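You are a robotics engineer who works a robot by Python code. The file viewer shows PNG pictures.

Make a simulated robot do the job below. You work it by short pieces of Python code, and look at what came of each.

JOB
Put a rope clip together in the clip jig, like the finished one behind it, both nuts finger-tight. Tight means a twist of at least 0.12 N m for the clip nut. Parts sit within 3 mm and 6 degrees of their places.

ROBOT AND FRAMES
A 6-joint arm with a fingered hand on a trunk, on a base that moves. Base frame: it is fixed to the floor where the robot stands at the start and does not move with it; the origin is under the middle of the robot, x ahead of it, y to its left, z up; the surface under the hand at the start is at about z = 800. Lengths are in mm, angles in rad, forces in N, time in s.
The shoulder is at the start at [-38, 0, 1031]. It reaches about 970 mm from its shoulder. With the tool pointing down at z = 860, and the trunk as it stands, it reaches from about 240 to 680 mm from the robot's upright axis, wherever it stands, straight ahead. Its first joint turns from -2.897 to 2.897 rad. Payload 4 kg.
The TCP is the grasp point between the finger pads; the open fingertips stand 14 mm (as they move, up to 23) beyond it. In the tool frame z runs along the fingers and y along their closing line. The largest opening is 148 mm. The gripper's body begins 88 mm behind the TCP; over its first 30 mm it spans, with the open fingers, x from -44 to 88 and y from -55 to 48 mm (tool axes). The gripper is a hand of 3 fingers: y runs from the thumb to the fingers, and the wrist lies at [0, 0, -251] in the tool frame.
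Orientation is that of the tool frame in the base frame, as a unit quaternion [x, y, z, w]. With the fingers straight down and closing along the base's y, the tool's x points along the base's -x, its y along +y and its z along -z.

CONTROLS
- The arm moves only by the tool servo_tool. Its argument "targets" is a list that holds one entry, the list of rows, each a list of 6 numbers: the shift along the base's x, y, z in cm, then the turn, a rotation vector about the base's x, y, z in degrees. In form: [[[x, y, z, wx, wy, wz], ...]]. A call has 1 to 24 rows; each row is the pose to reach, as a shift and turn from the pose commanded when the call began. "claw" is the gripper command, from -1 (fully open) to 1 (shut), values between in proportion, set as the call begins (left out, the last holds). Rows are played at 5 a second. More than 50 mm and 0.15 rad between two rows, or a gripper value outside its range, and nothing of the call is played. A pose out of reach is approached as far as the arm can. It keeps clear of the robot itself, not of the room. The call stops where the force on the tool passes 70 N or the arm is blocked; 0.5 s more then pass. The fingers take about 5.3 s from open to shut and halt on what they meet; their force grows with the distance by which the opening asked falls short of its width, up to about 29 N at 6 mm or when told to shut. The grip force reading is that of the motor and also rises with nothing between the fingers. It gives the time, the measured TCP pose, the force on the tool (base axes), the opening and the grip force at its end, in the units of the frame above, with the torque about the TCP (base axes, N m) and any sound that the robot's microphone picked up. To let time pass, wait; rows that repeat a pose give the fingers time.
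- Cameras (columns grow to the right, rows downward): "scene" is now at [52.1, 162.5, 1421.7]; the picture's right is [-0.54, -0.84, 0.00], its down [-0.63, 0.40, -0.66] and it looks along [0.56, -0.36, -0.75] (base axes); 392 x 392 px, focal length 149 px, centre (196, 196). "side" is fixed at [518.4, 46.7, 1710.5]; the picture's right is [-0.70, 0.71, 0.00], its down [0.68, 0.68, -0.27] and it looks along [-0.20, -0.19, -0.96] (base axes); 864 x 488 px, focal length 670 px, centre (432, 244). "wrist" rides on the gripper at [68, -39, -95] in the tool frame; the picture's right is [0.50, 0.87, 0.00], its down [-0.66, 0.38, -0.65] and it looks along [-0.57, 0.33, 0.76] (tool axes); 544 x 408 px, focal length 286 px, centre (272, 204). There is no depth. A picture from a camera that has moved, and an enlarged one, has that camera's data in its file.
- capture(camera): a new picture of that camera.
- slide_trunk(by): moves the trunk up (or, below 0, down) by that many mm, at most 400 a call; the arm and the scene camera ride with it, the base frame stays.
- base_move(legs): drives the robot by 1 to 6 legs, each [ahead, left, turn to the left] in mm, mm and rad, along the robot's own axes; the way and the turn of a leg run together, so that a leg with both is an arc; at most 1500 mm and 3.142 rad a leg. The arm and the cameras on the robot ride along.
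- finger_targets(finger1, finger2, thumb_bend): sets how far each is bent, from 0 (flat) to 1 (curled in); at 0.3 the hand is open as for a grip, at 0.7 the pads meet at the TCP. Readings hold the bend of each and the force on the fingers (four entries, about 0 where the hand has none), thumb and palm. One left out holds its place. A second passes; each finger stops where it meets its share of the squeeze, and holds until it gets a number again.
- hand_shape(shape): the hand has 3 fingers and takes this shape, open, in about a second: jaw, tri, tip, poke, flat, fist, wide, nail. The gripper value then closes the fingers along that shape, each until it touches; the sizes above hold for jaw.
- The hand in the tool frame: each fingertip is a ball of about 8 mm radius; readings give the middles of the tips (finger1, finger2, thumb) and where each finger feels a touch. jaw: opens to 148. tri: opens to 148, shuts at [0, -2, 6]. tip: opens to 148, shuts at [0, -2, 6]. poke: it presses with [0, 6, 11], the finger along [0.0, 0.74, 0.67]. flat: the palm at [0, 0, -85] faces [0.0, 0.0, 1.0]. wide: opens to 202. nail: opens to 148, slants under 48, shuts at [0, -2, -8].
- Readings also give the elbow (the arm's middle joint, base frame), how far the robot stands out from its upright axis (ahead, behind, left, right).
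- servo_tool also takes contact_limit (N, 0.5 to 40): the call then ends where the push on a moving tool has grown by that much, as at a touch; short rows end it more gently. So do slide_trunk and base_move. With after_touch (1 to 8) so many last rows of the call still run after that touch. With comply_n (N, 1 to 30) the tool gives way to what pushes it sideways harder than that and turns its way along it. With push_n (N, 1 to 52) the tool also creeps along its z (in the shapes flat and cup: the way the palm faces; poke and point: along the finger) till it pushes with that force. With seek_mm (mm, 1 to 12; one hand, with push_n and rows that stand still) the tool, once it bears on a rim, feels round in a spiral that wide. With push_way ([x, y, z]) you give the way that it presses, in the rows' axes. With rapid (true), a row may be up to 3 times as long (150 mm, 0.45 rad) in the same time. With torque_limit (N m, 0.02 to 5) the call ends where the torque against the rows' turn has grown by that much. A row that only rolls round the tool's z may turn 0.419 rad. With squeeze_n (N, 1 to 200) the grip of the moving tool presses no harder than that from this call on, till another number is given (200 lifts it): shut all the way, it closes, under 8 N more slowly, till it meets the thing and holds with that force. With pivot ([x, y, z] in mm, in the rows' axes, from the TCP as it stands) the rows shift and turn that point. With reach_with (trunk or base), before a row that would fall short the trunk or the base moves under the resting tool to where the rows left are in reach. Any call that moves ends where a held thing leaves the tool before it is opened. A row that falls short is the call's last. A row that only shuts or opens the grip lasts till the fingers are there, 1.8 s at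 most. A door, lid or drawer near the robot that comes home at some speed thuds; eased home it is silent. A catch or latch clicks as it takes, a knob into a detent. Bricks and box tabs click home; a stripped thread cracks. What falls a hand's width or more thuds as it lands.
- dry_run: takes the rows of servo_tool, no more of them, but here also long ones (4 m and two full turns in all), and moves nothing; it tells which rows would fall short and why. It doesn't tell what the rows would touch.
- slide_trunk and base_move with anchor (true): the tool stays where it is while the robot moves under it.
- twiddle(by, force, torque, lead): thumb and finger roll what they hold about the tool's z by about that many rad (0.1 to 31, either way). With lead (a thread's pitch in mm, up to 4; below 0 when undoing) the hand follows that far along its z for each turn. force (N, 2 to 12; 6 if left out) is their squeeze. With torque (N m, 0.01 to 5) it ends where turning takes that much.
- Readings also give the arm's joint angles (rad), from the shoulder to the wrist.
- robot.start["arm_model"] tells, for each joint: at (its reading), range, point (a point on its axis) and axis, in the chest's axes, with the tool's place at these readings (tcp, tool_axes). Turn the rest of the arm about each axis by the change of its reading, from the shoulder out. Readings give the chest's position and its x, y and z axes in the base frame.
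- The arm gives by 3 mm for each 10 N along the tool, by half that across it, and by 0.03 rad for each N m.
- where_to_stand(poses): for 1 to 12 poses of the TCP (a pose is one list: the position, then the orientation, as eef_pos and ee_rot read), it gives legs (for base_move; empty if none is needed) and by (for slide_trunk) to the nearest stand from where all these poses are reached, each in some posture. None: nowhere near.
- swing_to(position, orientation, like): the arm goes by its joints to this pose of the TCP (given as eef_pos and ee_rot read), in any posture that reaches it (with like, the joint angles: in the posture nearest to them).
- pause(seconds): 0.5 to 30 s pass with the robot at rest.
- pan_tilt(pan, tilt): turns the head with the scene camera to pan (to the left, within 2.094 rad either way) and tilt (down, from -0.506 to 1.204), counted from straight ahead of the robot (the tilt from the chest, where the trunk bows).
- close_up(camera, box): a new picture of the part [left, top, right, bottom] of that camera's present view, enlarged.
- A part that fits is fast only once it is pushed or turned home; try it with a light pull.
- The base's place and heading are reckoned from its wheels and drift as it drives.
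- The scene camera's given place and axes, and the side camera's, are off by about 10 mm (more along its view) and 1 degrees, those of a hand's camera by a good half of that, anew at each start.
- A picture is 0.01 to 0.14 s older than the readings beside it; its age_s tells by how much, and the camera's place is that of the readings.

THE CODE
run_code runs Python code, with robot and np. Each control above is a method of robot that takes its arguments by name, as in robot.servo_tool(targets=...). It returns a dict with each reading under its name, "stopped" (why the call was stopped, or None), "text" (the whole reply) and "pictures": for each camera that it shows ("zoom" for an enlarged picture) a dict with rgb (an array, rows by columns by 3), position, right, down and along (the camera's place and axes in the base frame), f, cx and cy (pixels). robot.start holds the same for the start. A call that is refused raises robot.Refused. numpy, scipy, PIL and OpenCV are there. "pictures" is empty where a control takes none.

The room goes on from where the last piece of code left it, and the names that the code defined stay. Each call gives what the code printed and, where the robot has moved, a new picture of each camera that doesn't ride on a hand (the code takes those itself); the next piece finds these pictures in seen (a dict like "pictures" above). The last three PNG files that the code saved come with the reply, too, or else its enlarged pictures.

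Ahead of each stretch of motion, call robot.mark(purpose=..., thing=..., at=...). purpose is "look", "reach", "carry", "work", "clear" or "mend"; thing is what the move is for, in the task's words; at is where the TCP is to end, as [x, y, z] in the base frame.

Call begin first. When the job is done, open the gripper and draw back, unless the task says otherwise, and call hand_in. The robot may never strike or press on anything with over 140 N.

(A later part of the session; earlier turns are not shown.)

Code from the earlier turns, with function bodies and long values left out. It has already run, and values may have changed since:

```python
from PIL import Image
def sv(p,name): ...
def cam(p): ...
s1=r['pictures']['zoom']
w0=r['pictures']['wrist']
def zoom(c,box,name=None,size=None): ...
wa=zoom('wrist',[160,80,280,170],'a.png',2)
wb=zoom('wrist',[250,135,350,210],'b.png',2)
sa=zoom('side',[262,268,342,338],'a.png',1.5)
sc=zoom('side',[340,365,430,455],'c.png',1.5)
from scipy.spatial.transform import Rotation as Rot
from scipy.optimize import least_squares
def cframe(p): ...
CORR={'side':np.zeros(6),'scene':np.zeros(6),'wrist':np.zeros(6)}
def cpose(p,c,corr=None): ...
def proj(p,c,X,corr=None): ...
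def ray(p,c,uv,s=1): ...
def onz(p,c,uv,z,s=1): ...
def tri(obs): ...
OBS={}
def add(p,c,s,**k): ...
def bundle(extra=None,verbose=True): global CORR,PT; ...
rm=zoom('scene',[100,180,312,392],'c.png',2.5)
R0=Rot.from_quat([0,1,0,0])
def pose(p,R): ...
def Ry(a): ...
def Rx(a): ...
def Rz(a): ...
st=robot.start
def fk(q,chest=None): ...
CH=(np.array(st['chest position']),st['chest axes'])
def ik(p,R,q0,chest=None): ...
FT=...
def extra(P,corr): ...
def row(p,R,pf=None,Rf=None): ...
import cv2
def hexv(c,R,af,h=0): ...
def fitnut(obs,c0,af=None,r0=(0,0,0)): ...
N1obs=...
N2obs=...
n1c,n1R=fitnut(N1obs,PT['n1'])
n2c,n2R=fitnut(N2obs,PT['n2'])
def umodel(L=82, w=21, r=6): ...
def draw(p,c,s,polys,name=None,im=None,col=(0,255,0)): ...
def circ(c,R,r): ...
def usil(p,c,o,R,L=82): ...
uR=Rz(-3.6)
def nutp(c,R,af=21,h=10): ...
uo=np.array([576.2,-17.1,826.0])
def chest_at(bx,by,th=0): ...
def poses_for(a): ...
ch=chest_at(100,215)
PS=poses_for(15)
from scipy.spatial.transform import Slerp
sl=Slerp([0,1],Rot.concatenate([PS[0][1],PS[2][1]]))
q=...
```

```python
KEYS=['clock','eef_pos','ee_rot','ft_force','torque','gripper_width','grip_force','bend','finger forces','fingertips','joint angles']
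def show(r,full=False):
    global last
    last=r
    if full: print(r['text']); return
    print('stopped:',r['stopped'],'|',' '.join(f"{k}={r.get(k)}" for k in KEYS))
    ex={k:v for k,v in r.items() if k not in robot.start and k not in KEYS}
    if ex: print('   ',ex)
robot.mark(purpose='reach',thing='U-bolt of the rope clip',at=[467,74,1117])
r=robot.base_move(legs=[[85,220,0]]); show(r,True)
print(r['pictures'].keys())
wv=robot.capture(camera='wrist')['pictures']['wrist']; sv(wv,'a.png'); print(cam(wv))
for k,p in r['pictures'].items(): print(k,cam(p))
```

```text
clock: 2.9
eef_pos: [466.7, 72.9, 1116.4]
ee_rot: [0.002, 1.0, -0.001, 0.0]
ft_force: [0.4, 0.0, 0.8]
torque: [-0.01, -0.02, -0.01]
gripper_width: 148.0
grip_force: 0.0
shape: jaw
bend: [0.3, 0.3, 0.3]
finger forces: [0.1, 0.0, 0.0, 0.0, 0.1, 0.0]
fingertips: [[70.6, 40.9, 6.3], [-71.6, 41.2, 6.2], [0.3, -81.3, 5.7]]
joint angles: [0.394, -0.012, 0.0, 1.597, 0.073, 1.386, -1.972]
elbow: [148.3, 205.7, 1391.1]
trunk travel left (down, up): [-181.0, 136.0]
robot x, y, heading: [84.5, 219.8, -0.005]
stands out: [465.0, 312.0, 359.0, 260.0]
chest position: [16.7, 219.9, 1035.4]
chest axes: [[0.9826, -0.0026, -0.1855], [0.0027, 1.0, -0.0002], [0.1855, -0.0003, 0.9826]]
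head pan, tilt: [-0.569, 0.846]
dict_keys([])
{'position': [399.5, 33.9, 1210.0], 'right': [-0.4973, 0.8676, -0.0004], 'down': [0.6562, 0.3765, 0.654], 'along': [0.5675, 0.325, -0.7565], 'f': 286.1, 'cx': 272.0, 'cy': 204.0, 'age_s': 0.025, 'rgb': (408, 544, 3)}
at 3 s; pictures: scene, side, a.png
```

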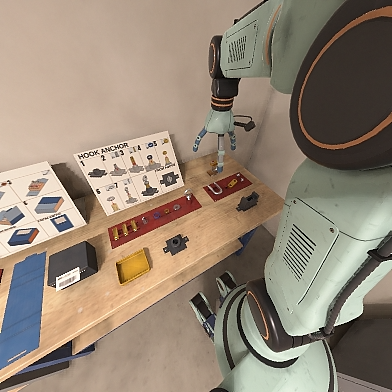

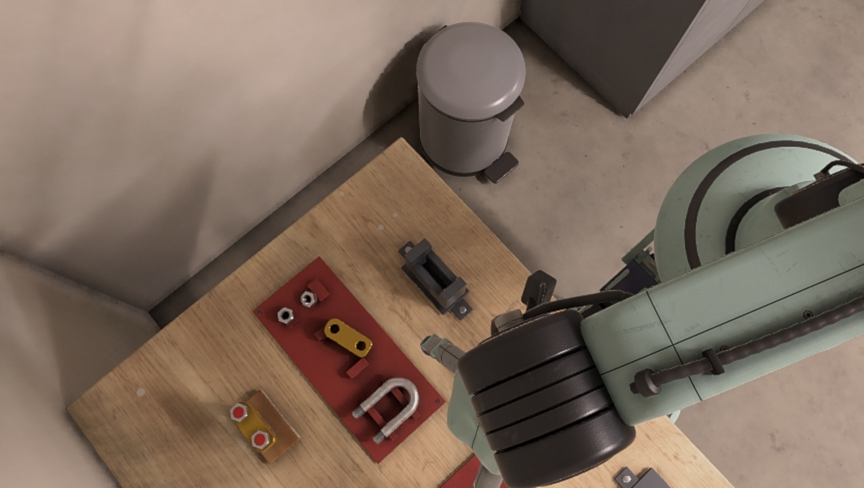

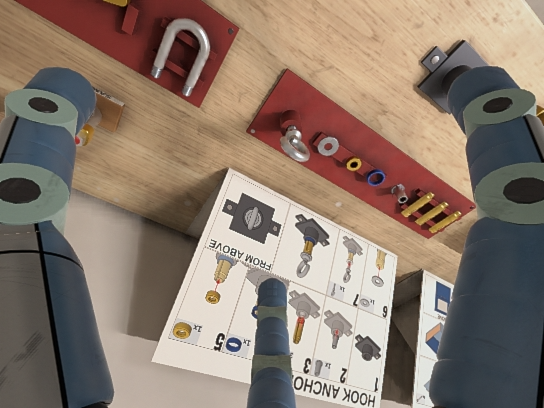

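```python
def marks(p,c,s,name,names=None,polys=()):
    im=draw(p,c,s,polys)
    for n,X in PT.items():
        if names and n not in names: continue
        M,t=cpose(p,c)
        if ((X-t)@M)[2]<10: continue
        u,v=proj(p,c,X)[0]*s
        if 0<u<im.shape[1] and 0<v<im.shape[0]:
            cv2.circle(im,(int(u),int(v)),2,(0,255,255),-1); cv2.putText(im,n,(int(u)+6,int(v)-6),0,0.45,(0,255,255),1); print(n,(round(u),round(v)),end='; ')
    print(); Image.fromarray(im).save(name)
wd=zoom('wrist',[104,0,248,108]); marks(wd,'wrist',2,'a.png')
cd=zoom('scene',[202,168,254,204]); marks(cd,'scene',3,'b.png')
ce=zoom('scene',[232,186,262,216]); marks(ce,'scene',2.5,'c.png')
```

```text
mD (1026, 220); sD (963, 239); q01 (269, 88); q11 (214, 273); q10 (143, 228); q00 (197, 41); u00 (372, 384); u10 (350, 433); u01 (758, 625); u11 (740, 661); v00 (451, 144); v10 (432, 198); v01 (859, 416); v11 (838, 461); thA (414, 506); thB (653, 648); 
mB (841, 274); sB (839, 294); r00 (1020, 488); r01 (933, 529); r11 (893, 492); r10 (980, 452); n1 (821, 336); n2 (906, 433); h1 (745, 474); h2 (647, 569); a11 (1144, 726); b00 (1064, 937); b01 (1017, 960); b11 (901, 848); b10 (946, 825); js2 (840, 1100); t01 (840, 1165); t11 (771, 1093); p01 (958, 1157); p11 (811, 1006); p10 (1098, 854); mD (294, 942); sD (302, 904); mC (20, 624); q01 (542, 617); q11 (471, 544); q10 (506, 528); q00 (577, 601); u00 (380, 580); u10 (363, 553); u01 (148, 681); u11 (130, 664); v00 (478, 677); v10 (457, 656); v01 (242, 787); v11 (222, 765); thA (314, 549); thB (173, 612); w10 (1117, 788); w01 (1045, 989); 
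a00 (907, 319); a01 (843, 352); a11 (672, 200); a10 (735, 167); b00 (557, 504); b01 (489, 538); b11 (321, 376); b10 (387, 342); js1 (776, 450); js2 (233, 739); t01 (233, 833); t11 (133, 729); p01 (403, 822); p11 (191, 604); p10 (606, 384); t00 (863, 491); t10 (759, 395); p00 (829, 590); w00 (792, 439); w10 (633, 289); w01 (530, 579);
at 3 s; pictures: a.png, b.png, c.png
```

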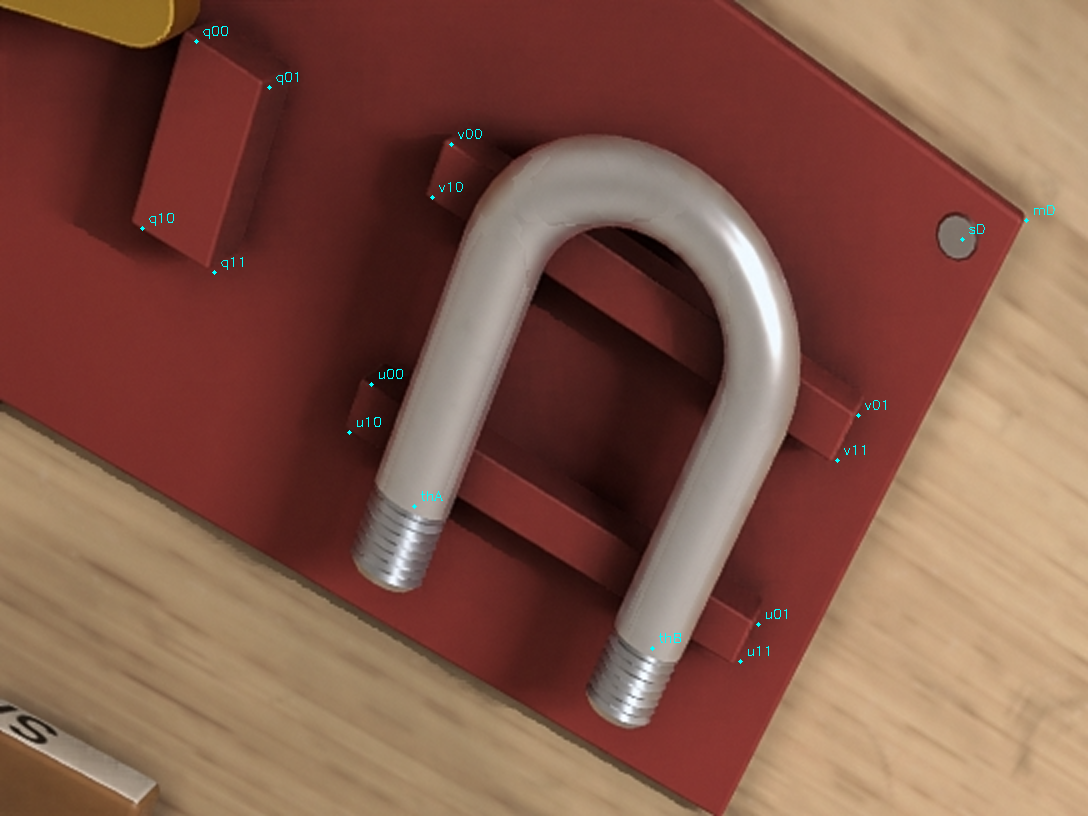

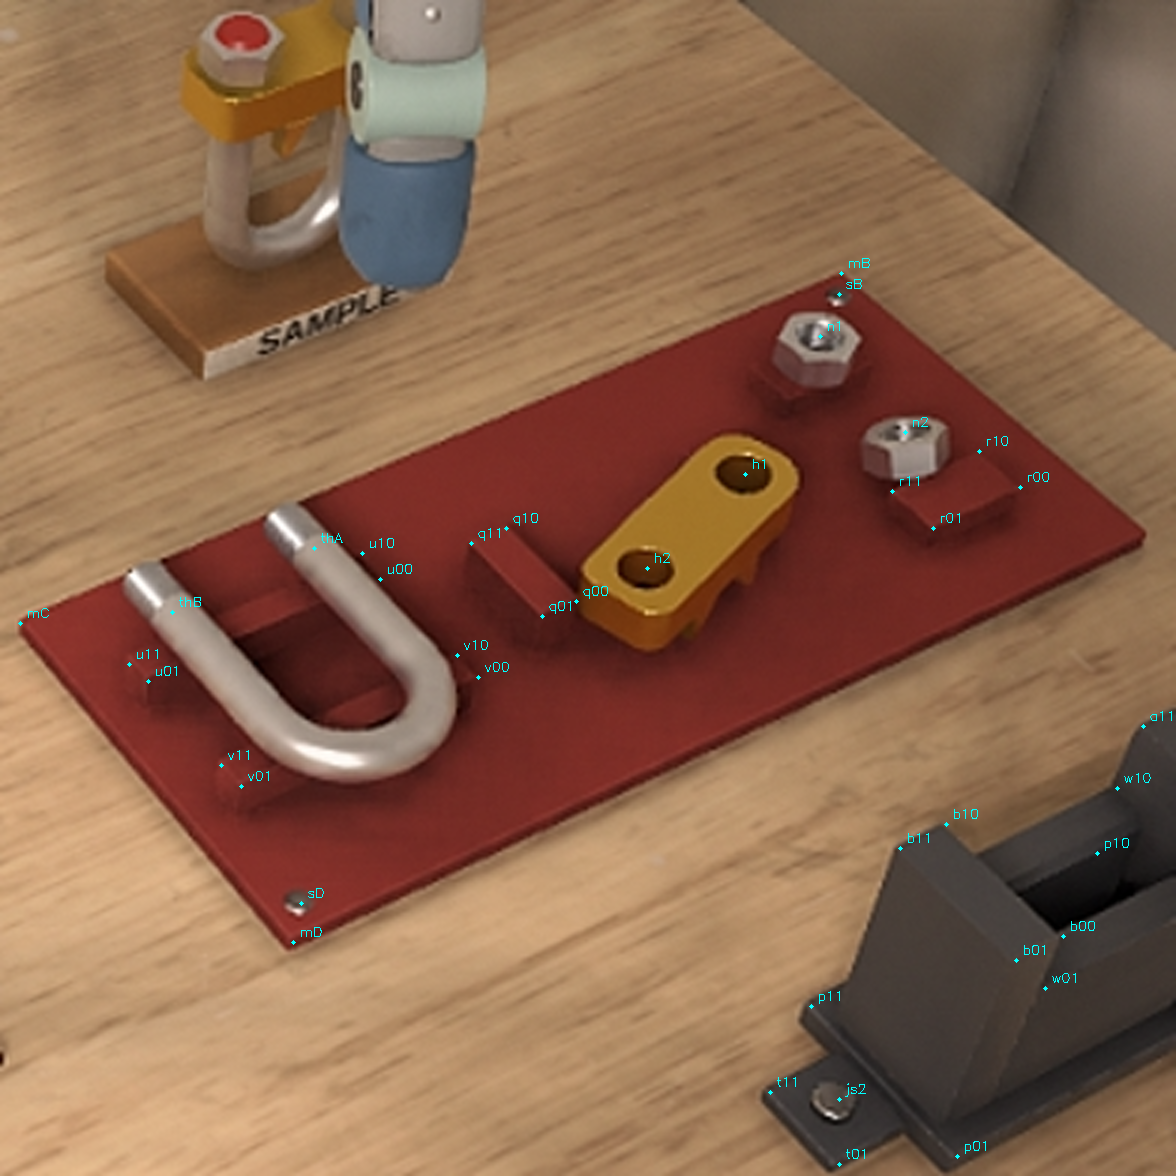

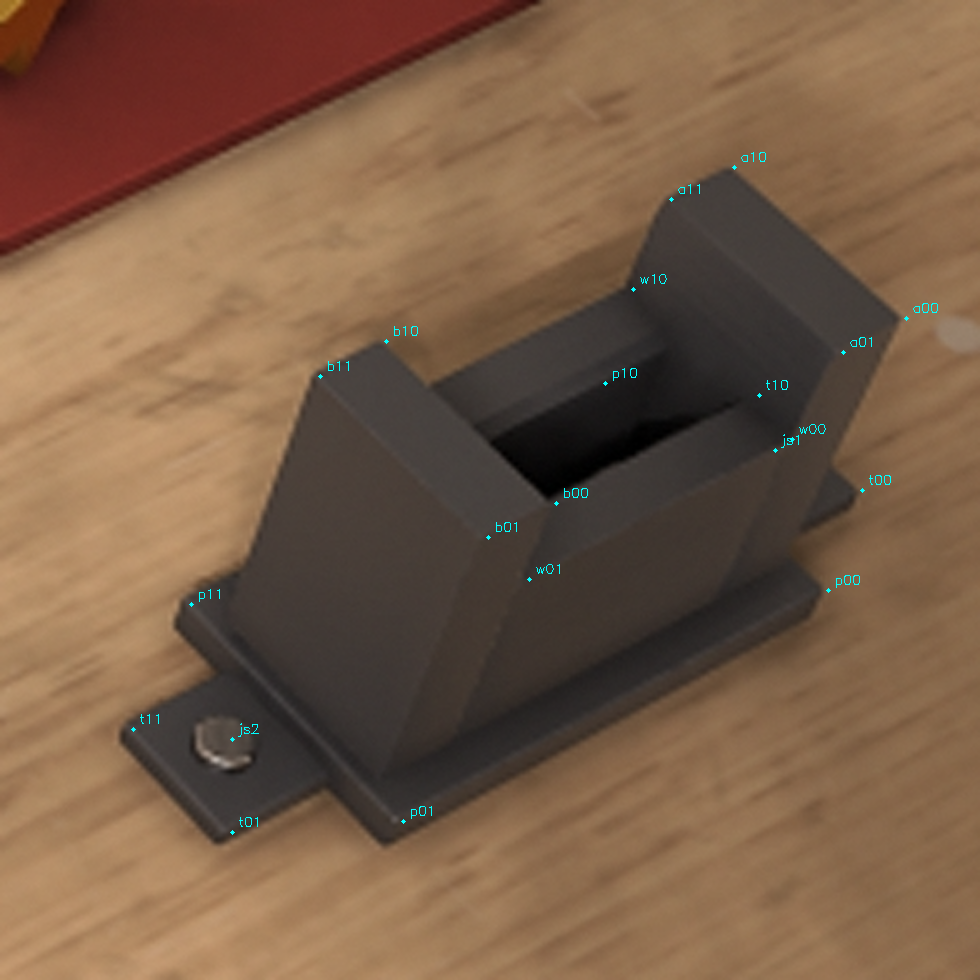

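```python
from scipy.interpolate import CubicSpline, PchipInterpolator
CH=(np.array(last['chest position']),last['chest axes'])
def meas(r=None):
    r=r or last; return np.array(r['eef_pos'],float),Rot.from_quat(r['ee_rot'])
cmdP,cmdR=meas()
def ease(n): t=np.arange(1,n+1)/n; return 0.35*t+0.65*(3*t*t-2*t**3)
def rows_of(path): return [row(p,R,cmdP,cmdR) for p,R in path]
def play(path,**k):
    global cmdP,cmdR
    r=robot.servo_tool(targets=[rows_of(path)],**k)
    cmdP,cmdR=(np.array(path[-1][0],float),path[-1][1])
    if r['stopped'] or 'push_n' in k or 'comply_n' in k: cmdP,cmdR=meas(r)
    show(r); return r
def line(p,R=None,n=None,via=(),v=30,w=6):
    R=R or cmdR; P=[cmdP]+[np.array(x,float) for x in via]+[np.array(p,float)]
    def bez(t):
        Q=list(P)
        while len(Q)>1: Q=[a*(1-t)+b*t for a,b in zip(Q,Q[1:])]
        return Q[0]
    tt=np.linspace(0,1,200); C=np.array([bez(t) for t in tt]); s=np.r_[0,np.cumsum(np.linalg.norm(np.diff(C,axis=0),axis=1))]+tt*1e-6
    rv=(R*cmdR.inv()).as_rotvec()
    n=n or int(min(24,max(2,np.ceil(s[-1]/v),np.ceil(np.degrees(np.linalg.norm(rv))/w))))
    return [(bez(np.interp(e*s[-1],s,tt)),Rot.from_rotvec(rv*e)*cmdR) for e in ease(n)]
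RpU=Rz(-3.6)*Ry(15)*Rz(180)*R0
gU=uo+uR.apply([-13.2,21,1.0])
ppU=gU-RpU.apply([0,-9,8.])
hov=ppU+np.array([8,0,55.])
# two calls of one path: yaw by -183.6 deg, tilt by 15
n=26; tt=np.r_[0.4,0.8,np.ones(n-4),0.8,0.4]; tt=np.cumsum(tt)/tt.sum()
path=[(cmdP+(hov-cmdP)*np.array([1-(1-t)**1.5,1-(1-t)**1.5,t]),Rz(-3.6*t)*Ry(15*t)*Rz(-180*t)*R0) for t in tt]
print(max((b[1]*a[1].inv()).magnitude() for a,b in zip(path,path[1:])))
tt=np.r_[0.5,np.ones(22),0.5]; tt=np.cumsum(tt)/tt.sum()
path=[(cmdP+(hov-cmdP)*np.array([1-(1-t)**1.5,1-(1-t)**1.5,t]),Rz(-3.6*t)*Ry(15*t)*Rz(-175*t)*R0) for t in tt]
print(max((b[1]*a[1].inv()).magnitude() for a,b in zip(path,path[1:])), rows_of(path)[-1])
d=robot.dry_run(targets=[rows_of(path)]); print(d['text'])
```

```text
0.13176542974151081
0.13600490372446222 [10.714600001780747, -7.732485545952235, -22.667259338968755, -23.21303950571295, 1.6154114787588292, -176.84554038487659]
every row is in reach
fingertips at the last pose, as now bent (base frame): [[642.0, -43.0, 864.0], [505.0, -47.0, 901.0], [570.0, 78.0, 885.0]]
at 3 s; pictures: scene, side
```

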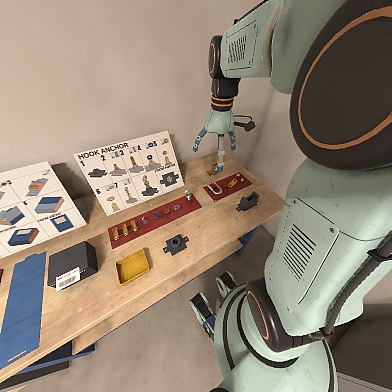

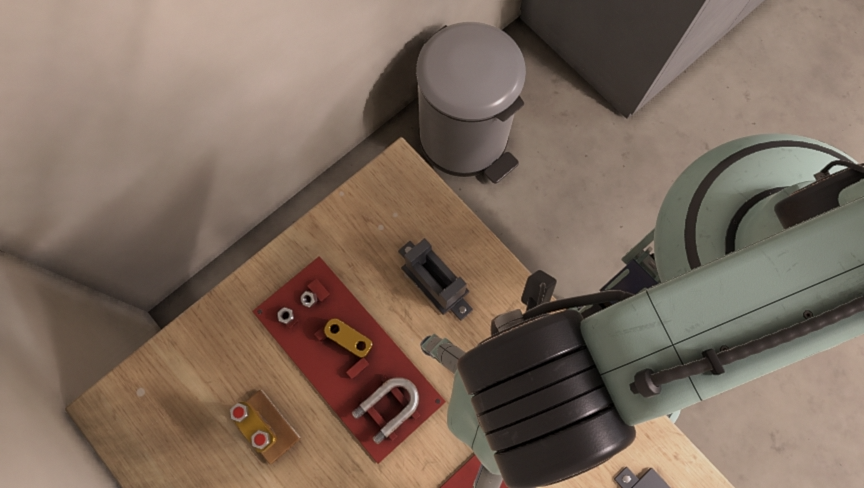

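```python
robot.mark(purpose='reach',thing='U-bolt of the rope clip',at=ppU.round(1).tolist())
r=play(path,claw=0.43)
r=robot.finger_targets(finger1=0.66,finger2=0.66); show(r)
print(cmdP,cmdR.as_quat().round(4).tolist())
wv=robot.capture(camera='wrist')['pictures']['wrist']; marks(wv,'wrist',2,'a.png',polys=usil(wv,'wrist',uo,uR))
```

```text
stopped: None | clock=8.0 eef_pos=[574.1, -4.6, 890.2] ee_rot=[0.992, 0.012, -0.129, -0.008] ft_force=[-0.2, 1.0, -0.3] torque=[-0.01, 0.02, -0.03] gripper_width=41.0 grip_force=0.1 bend=[0.59, 0.59, 0.59] finger forces=[0.1, 0.0, 0.0, 0.0, 0.0, 0.1] fingertips=[[24.8, 13.7, 5.5], [-23.7, 14.7, 6.4], [-0.2, -29.2, 5.9]] joint angles=[0.384, 0.675, 0.0, 1.176, -0.017, 1.363, 1.162]
    {"joints allow a turn about the tool's z of": [1.745, -4.014]}
stopped: None | clock=8.9 eef_pos=[574.1, -4.4, 890.3] ee_rot=[0.991, 0.015, -0.13, -0.007] ft_force=[0.3, 0.7, 0.7] torque=[-0.01, 0.02, 0.04] gripper_width=24.3 grip_force=0.1 bend=[0.66, 0.66, 0.59] finger forces=[0.0, 0.1, 0.0, 0.0, 0.0, 0.1] fingertips=[[14.0, 7.5, 5.7], [-13.4, 8.1, 6.3], [-0.2, -29.2, 5.9]] joint angles=[0.382, 0.674, 0.0, 1.178, -0.017, 1.361, 1.159]
    {'mean force': [-0.15, -0.29, -0.1]}
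[573.85  -4.42 889.73] [0.9914, 0.0121, -0.1302, -0.0098]
mB (1052, 469); sB (1024, 471); r00 (818, 529); r01 (781, 508); r11 (807, 499); r10 (846, 521); n1 (934, 496); n2 (849, 511); h1 (765, 492); h2 (674, 458); a00 (545, 639); a01 (527, 633); a11 (561, 623); a10 (581, 630); b00 (441, 603); b01 (420, 596); b11 (448, 582); b10 (470, 590); js1 (594, 547); js2 (436, 478); t01 (415, 474); t11 (431, 459); p01 (438, 499); p11 (475, 471); p10 (602, 528); t00 (594, 551); t10 (617, 542); p00 (556, 548); mD (372, 310); sD (395, 311); mC (531, 45); q01 (643, 403); q11 (698, 369); q10 (720, 382); q00 (664, 414); u00 (651, 324); u10 (669, 316); u01 (477, 209); u11 (492, 187); v00 (581, 382); v10 (595, 371); v01 (423, 289); v11 (432, 274); thA (642, 304); thB (531, 226); w00 (531, 598); w10 (564, 587); w01 (452, 571);
at 9 s; pictures: scene, side, a.png
```

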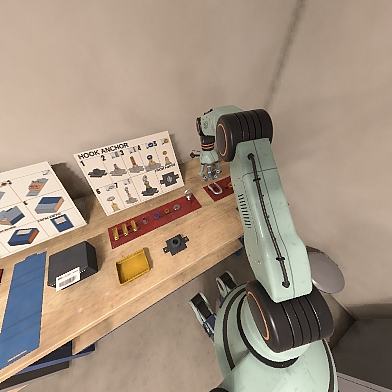

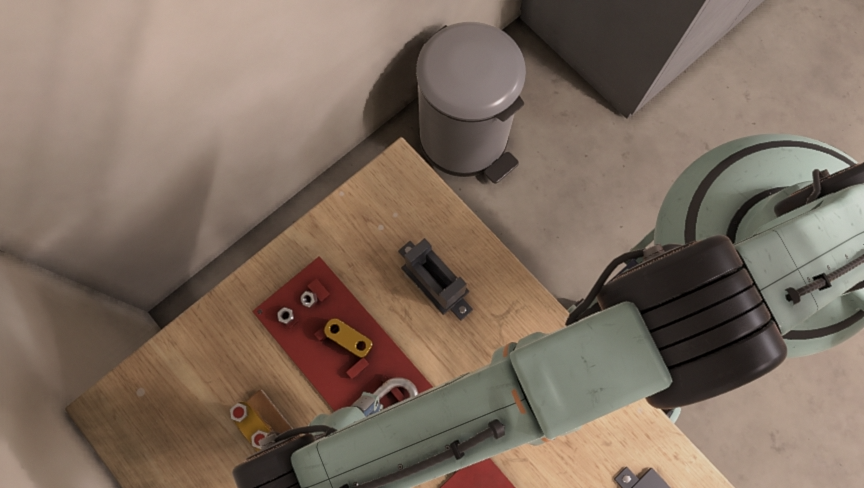

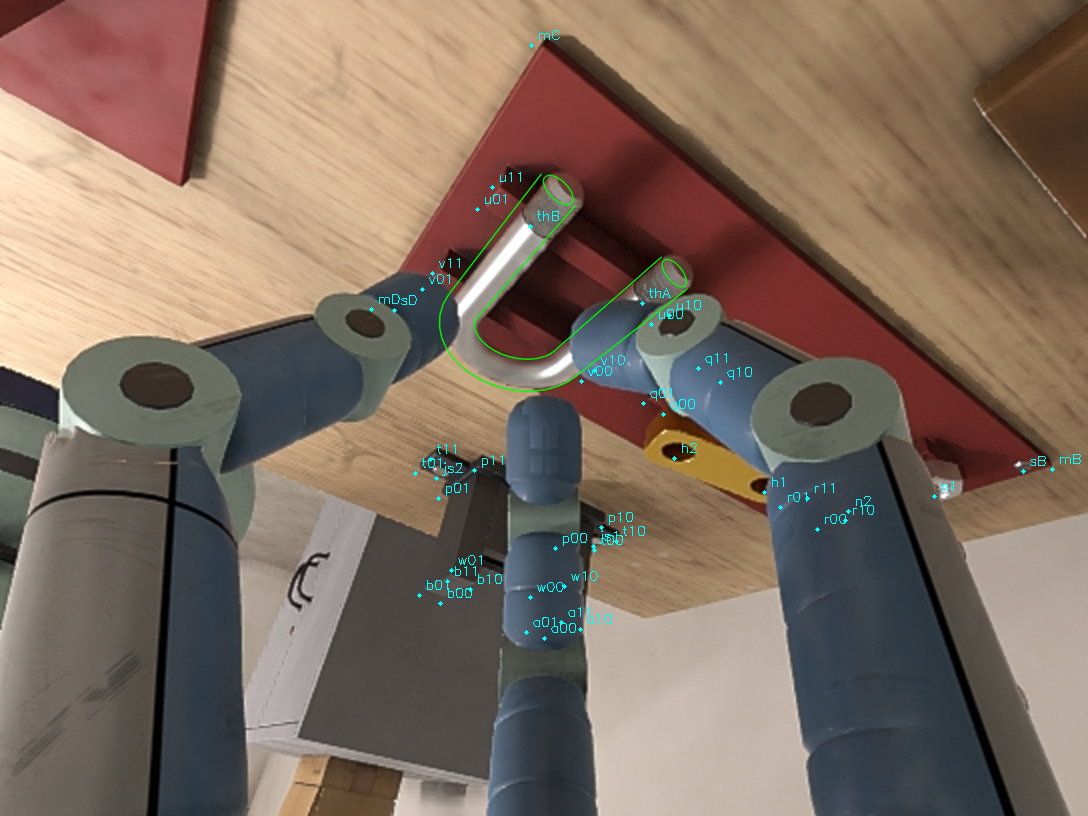

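```python
hoverR=last
we=zoom('wrist',[170,10,390,175],'a.png',2)
cf=zoom('scene',[196,160,236,200],'b.png',2.5)
wf=zoom('wrist',[190,190,400,330],'c.png',2)
P,R=meas(); tipsH=P+R.apply(last['fingertips']); print(tipsH, proj(cf,'scene',tipsH)*2.5, proj(wv,'wrist',tipsH)*2)
```

```text
[[586.36 -11.4  881.05]
 [559.76 -12.86 887.52]
 [571.57  24.84 885.17]] [[346.71 398.93]
 [430.06 443.35]
 [253.56 487.35]] [[607.92 349.7 ]
 [544.09 432.92]
 [414.77 323.97]]
at 9 s; pictures: a.png, b.png, c.png
```

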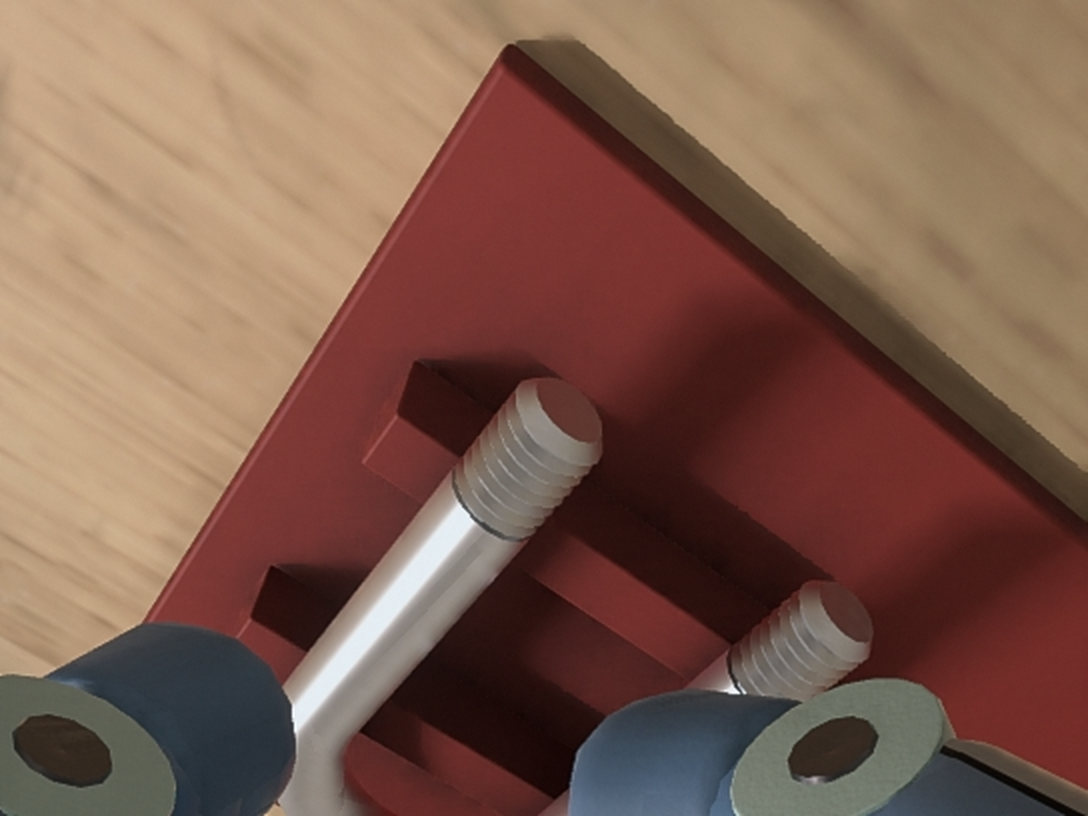

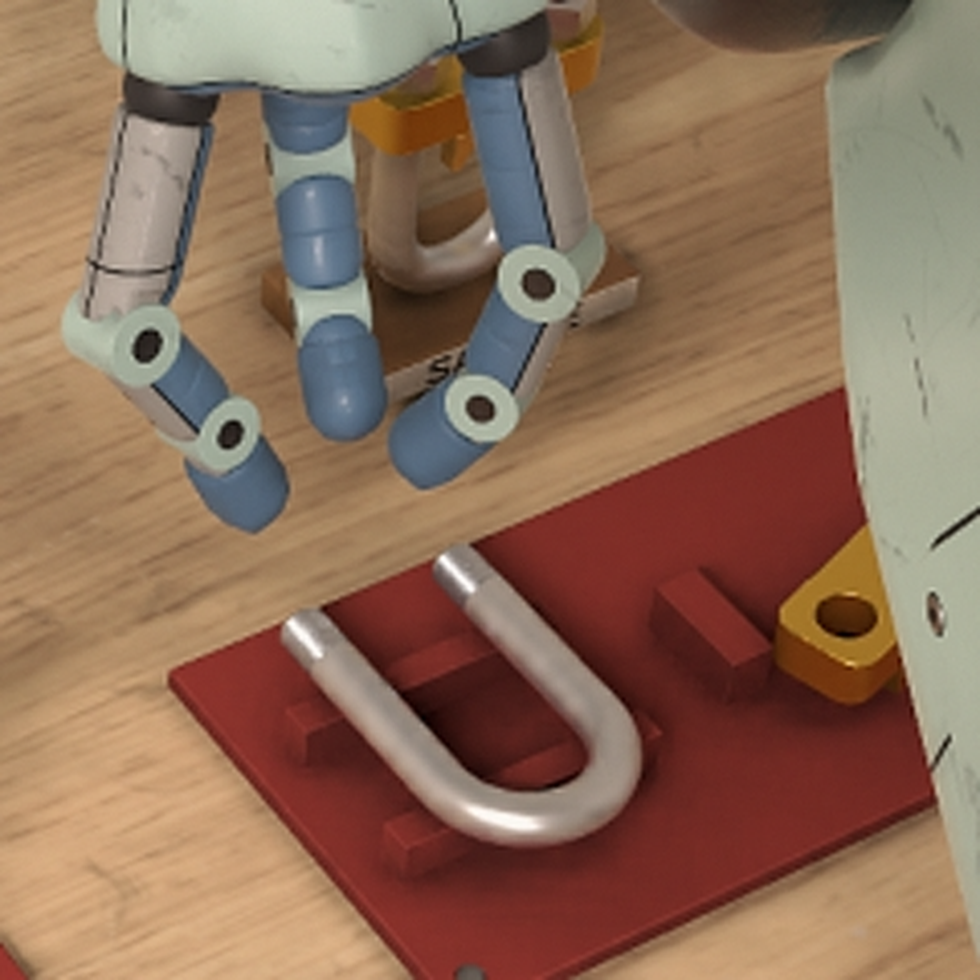

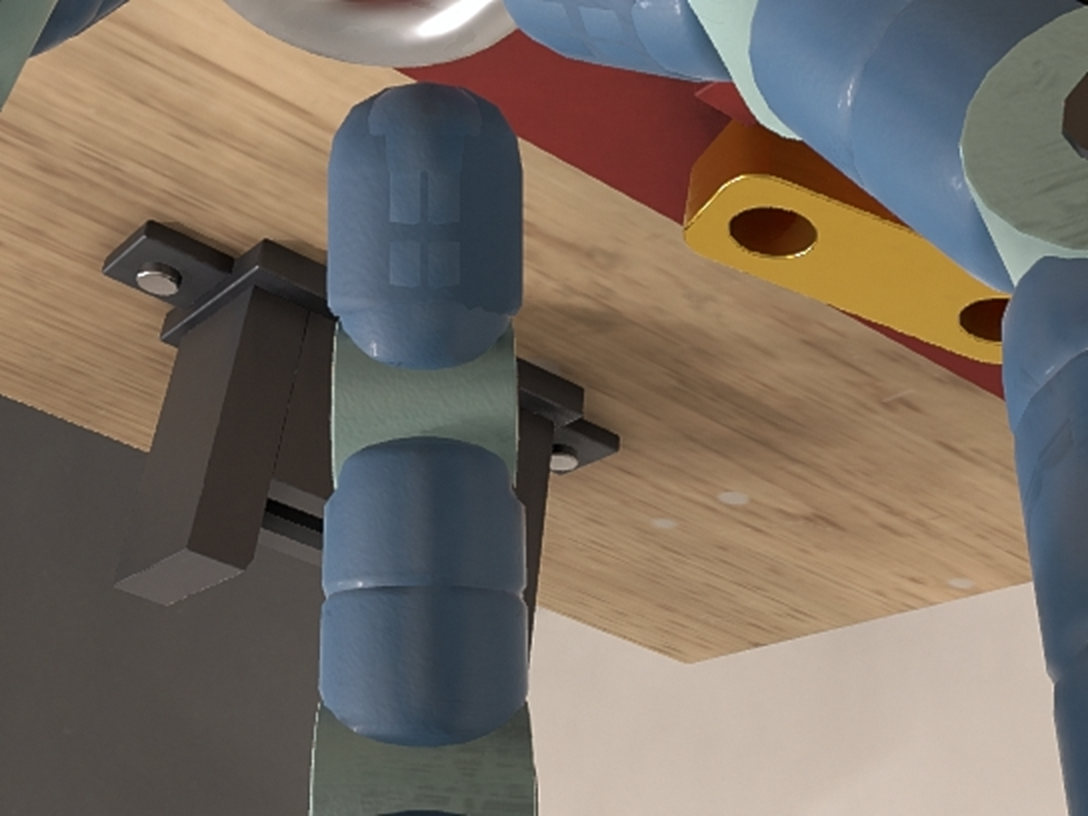

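```python
add(wd,'wrist',2,mD=(1022,217),sD=(957,237),q01=(264,83),q11=(208,266),q10=(134,222),q00=(190,34),v00=(447,139),v10=(426,193),v01=(854,414),v11=(833,458),u01=(753,622),u11=(735,661),u00=(363,380))
add(ce,'scene',2.5,a10=(729,168),a00=(901,320),a11=(667,201),b11=(313,377),b10=(379,344),js2=(223,740),t11=(121,731),t01=(221,835),p01=(391,824),p11=(180,606),t00=(855,492),p00=(820,592))
add(cd,'scene',3,h1=(744,473),h2=(645,568),n1=(819,335),sD=(298,902),mD=(289,942),mC=(19,623),sB=(838,294))
add(we,'wrist',2,mC=(503,56),u01=(362,463),u11=(397,412),v11=(249,618),tipB=(568,409),tipA=(845,612))
add(sc,'side',1.5,tipA=(398,417),tipB=(569,622))
add(wf,'wrist',2,js2=(157,281),t01=(104,273),t11=(147,235),p01=(162,338),p11=(258,265),b01=(114,586),b11=(187,548),b10=(246,570),b00=(170,606),p10=(582,416),t10=(619,448),js1=(563,462),h2=(773,232))
add(cf,'scene',2.5,mC=(168,672),h2=(846,616),u11=(284,711),u01=(304,734),v11=(386,824),v01=(407,848))
FT+=[(cf,'scene',2.5,(345,399),tipsH[0]),(cf,'scene',2.5,(429,447),tipsH[1]),(cf,'scene',2.5,(248,490),tipsH[2]),(wf,'wrist',2,(425,178),tipsH[1])]
def key(p,c): return (c,)+tuple(np.round(p['position'],1))+tuple(np.round(p['along'],3))
OLD={key(w0,'wrist'),key(s1,'scene')}
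NU={}; ODO=np.zeros(3)
def odoT(o): return Rot.from_rotvec([0,0,o[2]]).as_matrix(),np.array([o[0],o[1],0])
def cpose(p,c,corr=None,nu=None,odo=None):
    d=(corr or CORR)[c]+(NU if nu is None else nu).get(key(p,c),0)
    if '_fr' not in p: p['_fr']=cframe(p)
    M,t=p['_fr']; M,t=M@Rot.from_rotvec(d[3:]).as_matrix(), t+M@d[:3]
    if key(p,c) in OLD:
        A,b=odoT(ODO if odo is None else odo); M,t=A@M,A@t+b
    return M,t
def pj(p,M,t,X):
    q=(np.atleast_2d(X)-t)@M; return np.c_[p['cx']+p['f']*q[:,0]/q[:,2],p['cy']+p['f']*q[:,1]/q[:,2]]
def bundle(verbose=True):
    global CORR,PT,NU,ODO
    names=[n for n in OBS if len(OBS[n])>1]
    X0=np.array([tri(OBS[n])[0] for n in names]); cs=['side','scene','wrist']; pre={}
    for n in names:
        for p,c,s,uv in OBS[n]:
            pre.setdefault(id(p),[p,c,[],[]]); pre[id(p)][2].append(names.index(n)); pre[id(p)][3].append(np.array(uv)/s)
    ks=sorted({key(p,c) for p,c,_,_ in pre.values() if c!='side'}); nk=21+6*len(ks)
    def unp(x): return {c:x[6*i:6*i+6] for i,c in enumerate(cs)},x[18:21],{k:x[21+6*i:27+6*i] for i,k in enumerate(ks)},x[nk:].reshape(-1,3)
    def res(x):
        corr,odo,nu,X=unp(x); out=[]
        for p,c,ii,uv in pre.values():
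            dist=np.linalg.norm(X0[ii]-np.array(p['position']),axis=1)
            out.append(((pj(p,*cpose(p,c,corr,nu,odo),X[ii])-np.array(uv))*(dist/p['f'])[:,None]/0.25).ravel())
        for c in cs:
            k=0.55 if c=='wrist' else 1
            out+=[corr[c][:3]/(np.array([6,6,10])*k),corr[c][3:]/(0.011*k)]
        out.append(odo/np.array([3,3,0.006]))
        for k in ks: out.append(nu[k]/np.array([.3,.3,.3,.002,.002,.002]))
        P=dict(zip(names,X))
        for grp in (['mB','mC','mD'],['sB','sD'],['a00','a01','a10','a11','b00','b01','b10','b11'],['t00','t01','t10','t11'],['p00','p01','p10','p11']):
            zz=np.array([P[g][2] for g in grp]); out.append((zz-zz.mean())/0.1)
        for p,c,s,uv,Xf in FT:
            d=np.linalg.norm(Xf-np.array(p['position']))
            if key(p,c) in OLD: A,b=odoT(odo); Xf=A@Xf+b
            out.append((pj(p,*cpose(p,c,corr,nu,odo),Xf)[0]-np.array(uv)/s)*d/p['f']/0.8)
        return np.concatenate(out)
    x0=np.r_[np.concatenate([CORR[c] for c in cs]),ODO,np.concatenate([NU.get(k,np.zeros(6)) for k in ks]),X0.ravel()]
    S=least_squares(res,x0,x_scale='jac',loss='soft_l1',f_scale=2,max_nfev=15)
    CORR,ODO,NU,X=unp(S.x); PT=dict(zip(names,X))
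    for c in cs: print(c,CORR[c][:3],np.degrees(CORR[c][3:]))
    print('odo',ODO[:2],np.degrees(ODO[2]))
    for k in ks: print(k[0],np.array(k[1:4]),NU[k][:3],np.degrees(NU[k][3:]))
    if verbose:
        for n in names: print(n,PT[n],tri(OBS[n])[1])
bundle()
```

```text
side [ -5.29  -6.16 -10.68] [-0.5   0.22 -0.17]
scene [ 4.63 10.51 -3.81] [-0.67  0.56  0.79]
wrist [ 0.51 -0.42  0.87] [-0.18 -0.28 -0.12]
odo [-0.52  0.81] -0.2553922065484081
scene [  52.1  162.5 1421.7] [-0.08  0.14 -0.02] [ 0.02 -0.04  0.04]
scene [ 137.9  382.6 1421.7] [-0.01  0.01 -0.01] [-0.03  0.02 -0.03]
scene [ 138.   382.6 1421.6] [ 0.1  -0.13  0.03] [-0.01  0.03  0.02]
wrist [ 315. -185. 1210.] [ 0.03 -0.01  0.42] [ 0.08  0.   -0.03]
wrist [ 399.5   33.9 1210. ] [-0.02 -0.1   0.16] [0.01 0.06 0.04]
wrist [661.7  35.3 963.7] [-0.    0.11 -0.87] [-0.12 -0.09 -0.03]
mB [ 579.79 -242.37  806.28] [0.04, 0.04]
sB [ 572.76 -234.19  807.86] [0.3, 0.2, 0.2, 0.09]
r00 [ 486.72 -211.42  814.78] [0.13, 0.17, 0.26]
r01 [ 488.76 -182.37  814.41] [0.28, 0.18, 0.14]
r11 [ 503.93 -183.27  814.81] [0.16, 0.23, 0.19]
r10 [ 502.07 -212.67  814.89] [0.37, 0.36, 0.68]
n1 [ 550.96 -200.94  824.89] [0.09, 0.26, 0.02, 0.19]
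n2 [ 514.72 -197.04  820.09] [0.1, 0.1]
h1 [ 516.75 -138.81  834.76] [0.2, 0.19, 0.23, 0.22]
h2 [507.67 -98.22 831.24] [0.09, 0.2, 0.14, 0.38, 0.4, 0.15]
a00 [ 350.31 -135.18  868.65] [0.04, 0.09, 0.29, 0.25]
a01 [ 351.07 -122.08  868.68] [0.27, 0.06, 0.21]
a11 [ 386.26 -124.35  868.7 ] [0.09, 0.17, 0.27, 0.15]
a10 [ 385.6  -137.51  868.69] [0.05, 0.08, 0.06, 0.03]
b00 [354.77 -65.69 868.66] [0.51, 0.62, 0.59, 0.18]
b01 [355.76 -52.7  868.65] [0.18, 0.09, 0.19, 0.14]
b11 [390.93 -54.73 868.61] [0.11, 0.2, 0.14, 0.17, 0.28]
b10 [390.25 -67.63 868.63] [0.53, 0.41, 0.12, 0.15, 0.13]
js1 [ 367.26 -152.    809.09] [0.14, 0.18, 0.31]
js2 [374.62 -38.33 808.98] [0.33, 0.19, 0.17, 0.47]
t01 [363.37 -28.44 805.46] [0.19, 0.11, 0.38, 0.22]
t11 [386.14 -29.65 805.43] [0.41, 0.27, 0.49, 0.41]
p01 [349.33 -49.32 808.49] [0.29, 0.06, 0.24, 0.41, 0.13]
p11 [397.52 -52.1  808.46] [0.41, 0.15, 0.38, 0.06]
p10 [ 392.45 -140.4   808.53] [0.46, 0.39, 0.2]
t00 [ 355.16 -160.22  805.46] [0.5, 0.45, 0.1, 0.17]
t10 [ 378.03 -161.7   805.41] [0.05, 0.19, 0.23]
p00 [ 343.45 -137.37  808.47] [0.31, 0.3, 0.11]
mD [478.87  31.91 806.23] [0.24, 0.14, 0.15, 0.14, 0.17]
sD [486.08  24.03 807.87] [0.05, 0.14, 0.21, 0.13, 0.2]
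mC [597.38  24.72 806.28] [0.19, 0.28, 0.42, 0.18, 0.04]
q01 [516.79 -74.53 820.51] [0.15, 0.09, 0.11, 0.08]
q11 [545.66 -76.44 821.08] [0.06, 0.15, 0.21, 0.1]
q10 [545.02 -87.57 821.12] [0.32, 0.32, 0.15, 0.22]
q00 [516.13 -85.41 820.44] [0.42, 0.28, 0.14]
u00 [550.43 -51.42 818.88] [0.1, 0.16, 0.21]
u10 [558.72 -52.18 820.54] [0.01, 0.01]
u01 [555.14  17.44 818.59] [0.08, 0.23, 0.16, 0.04, 0.27, 0.3]
u11 [563.31  16.89 818.18] [0.32, 1.08, 1.19, 0.19, 0.26, 0.47]
v00 [510.62 -48.88 819.5 ] [0.22, 0.32, 0.35, 0.18]
v10 [519.14 -49.59 819.46] [0.07, 0.25, 0.3, 0.09]
v01 [515.32  19.91 818.99] [0.13, 0.23, 0.11, 0.15, 0.18]
v11 [523.51  19.45 818.68] [0.08, 0.2, 0.22, 0.13, 0.12, 0.34]
thA [562.04 -38.64 826.89] [0.41, 0.41]
thB [564.97   3.18 825.99] [0.4, 0.4]
w00 [ 351.84 -120.81  848.64] [0.67, 0.67]
w10 [ 385.98 -123.47  848.96] [0.01, 0.01]
w01 [354.73 -67.15 849.8 ] [0.02, 0.02]
tipB [579.15   2.44 824.64] [0.09, 0.09]
tipA [576.4  -39.25 824.7 ] [0.16, 0.16]
at 9 s; pictures: none, as the robot has not moved
```

```python
uo=(PT['tipA']+PT['tipB'])/2; uR=Rz(-3.8)
RpU=uR*Rx(3.5)*Ry(15)*Rz(180)*R0
gU=uo+uR.apply([-15,21,1.4])
ppU=gU-RpU.apply([0,-9,6.])
print(ppU)
robot.mark(purpose='reach',thing='U-bolt of the rope clip',at=ppU.round(1).tolist())
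r=play(line(ppU,RpU,n=8,via=[ppU+[0,0,35]]),contact_limit=4)
P,R=meas(); tp=P+R.apply(last['fingertips']); print(uR.inv().apply(tp-PT['tipB']))
wg=zoom('wrist',[170,70,390,235],'a.png',2)
cg=zoom('scene',[198,172,228,202],'b.png',2.5)
```

```text
[565.13  -5.87 831.31]
stopped: None | clock=12.0 eef_pos=[565.1, -6.0, 831.8] ee_rot=[0.991, -0.026, -0.128, -0.031] ft_force=[-0.4, 0.5, 0.2] torque=[0.01, -0.02, 0.02] gripper_width=24.2 grip_force=0.1 bend=[0.66, 0.66, 0.59] finger forces=[0.1, 0.0, 0.0, 0.0, 0.0, 0.0] fingertips=[[14.0, 7.5, 5.7], [-13.4, 8.1, 6.3], [-0.2, -29.2, 5.9]] joint angles=[0.403, 0.74, 0.0, 1.237, 0.037, 1.255, 1.199]
    {"joints allow a turn about the tool's z of": [1.745, -4.189]}
[[ -1.33 -16.27  -2.33]
 [-27.97 -17.4    4.05]
 [-15.36  20.1    3.11]]
at 12 s; pictures: scene, side, a.png, b.png
```

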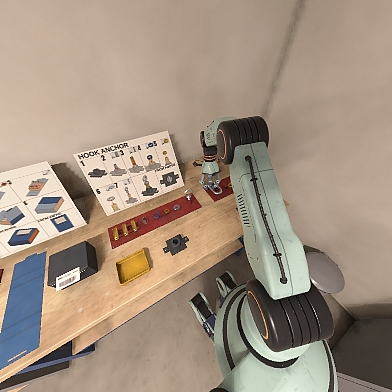

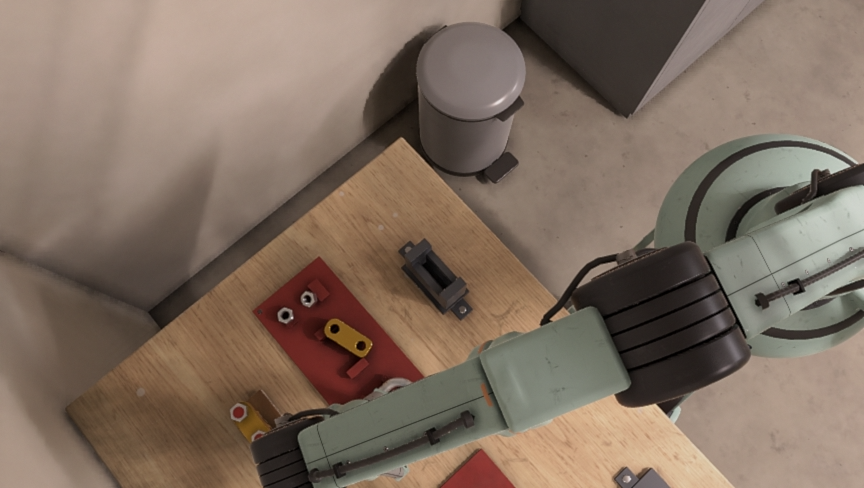

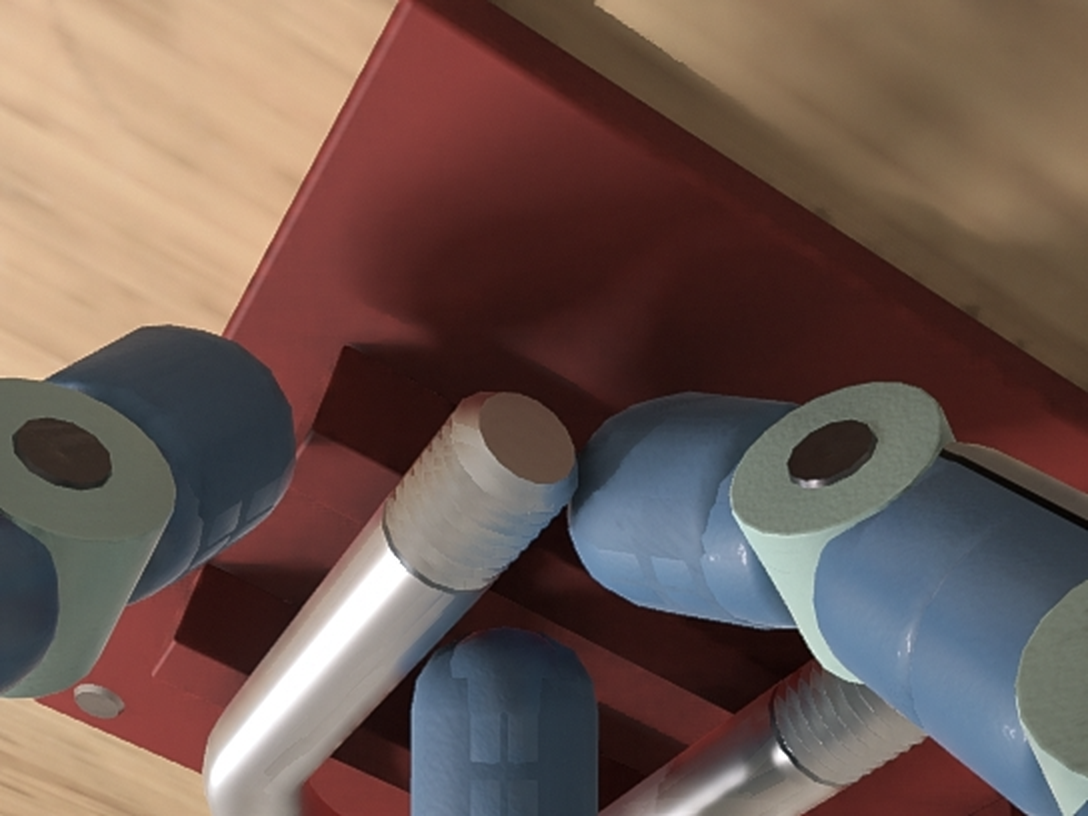

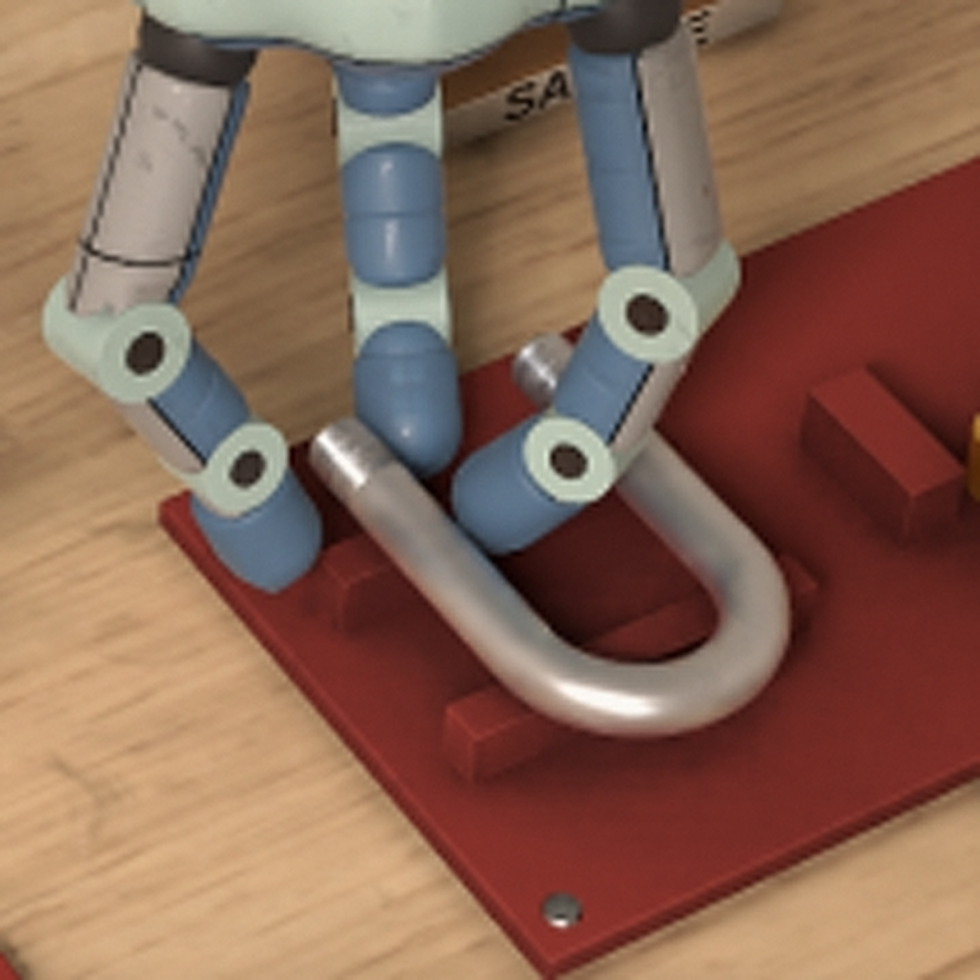

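```python
print(proj(wg,'wrist',PT['tipB'])*2, proj(wg,'wrist',PT['u11'])*2)
r=robot.finger_targets(finger1=0.688,finger2=0.688,thumb_bend=0.70); show(r,True)
wg2=zoom('wrist',[170,70,390,235],'a.png',2)
cg2=zoom('scene',[198,172,228,202],'b.png',2.5)
```

```text
[[510.23 443.21]] [[300.55 430.23]]
clock: 13.3
eef_pos: [564.4, -0.3, 832.7]
ee_rot: [0.991, -0.027, -0.129, -0.038]
ft_force: [0.6, 11.4, 5.5]
mean force: [0.3, 5.53, 2.97]
torque: [0.22, 0.02, -0.07]
gripper_width: 9.3
grip_force: 23.1
shape: fingers
bend: [0.67, 0.67, 0.7]
finger forces: [9.0, 6.7, 0.1, 0.0, 29.1, 0.0]
fingertips: [[11.7, 10.1, 5.7], [-10.0, 8.4, 6.4], [-0.2, -12.3, 9.1]]
touch: [[11.2, 3.3, 6.1], [-9.8, 2.3, 9.0], [-0.7, -10.9, 13.3]]
joint angles: [0.403, 0.738, 0.0, 1.236, 0.051, 1.265, 1.194]
elbow: [347.6, 111.2, 1232.1]
trunk travel left (down, up): [-181.0, 136.0]
robot x, y, heading: [84.5, 220.1, -0.003]
stands out: [605.0, 312.0, 360.0, 294.0]
chest position: [18.0, 223.2, 1035.9]
chest axes: [[0.9827, -0.0026, -0.1852], [0.0024, 1.0, -0.0011], [0.1853, 0.0006, 0.9827]]
head pan, tilt: [-0.569, 0.846]
at 13 s; pictures: scene, side, a.png, b.png
```

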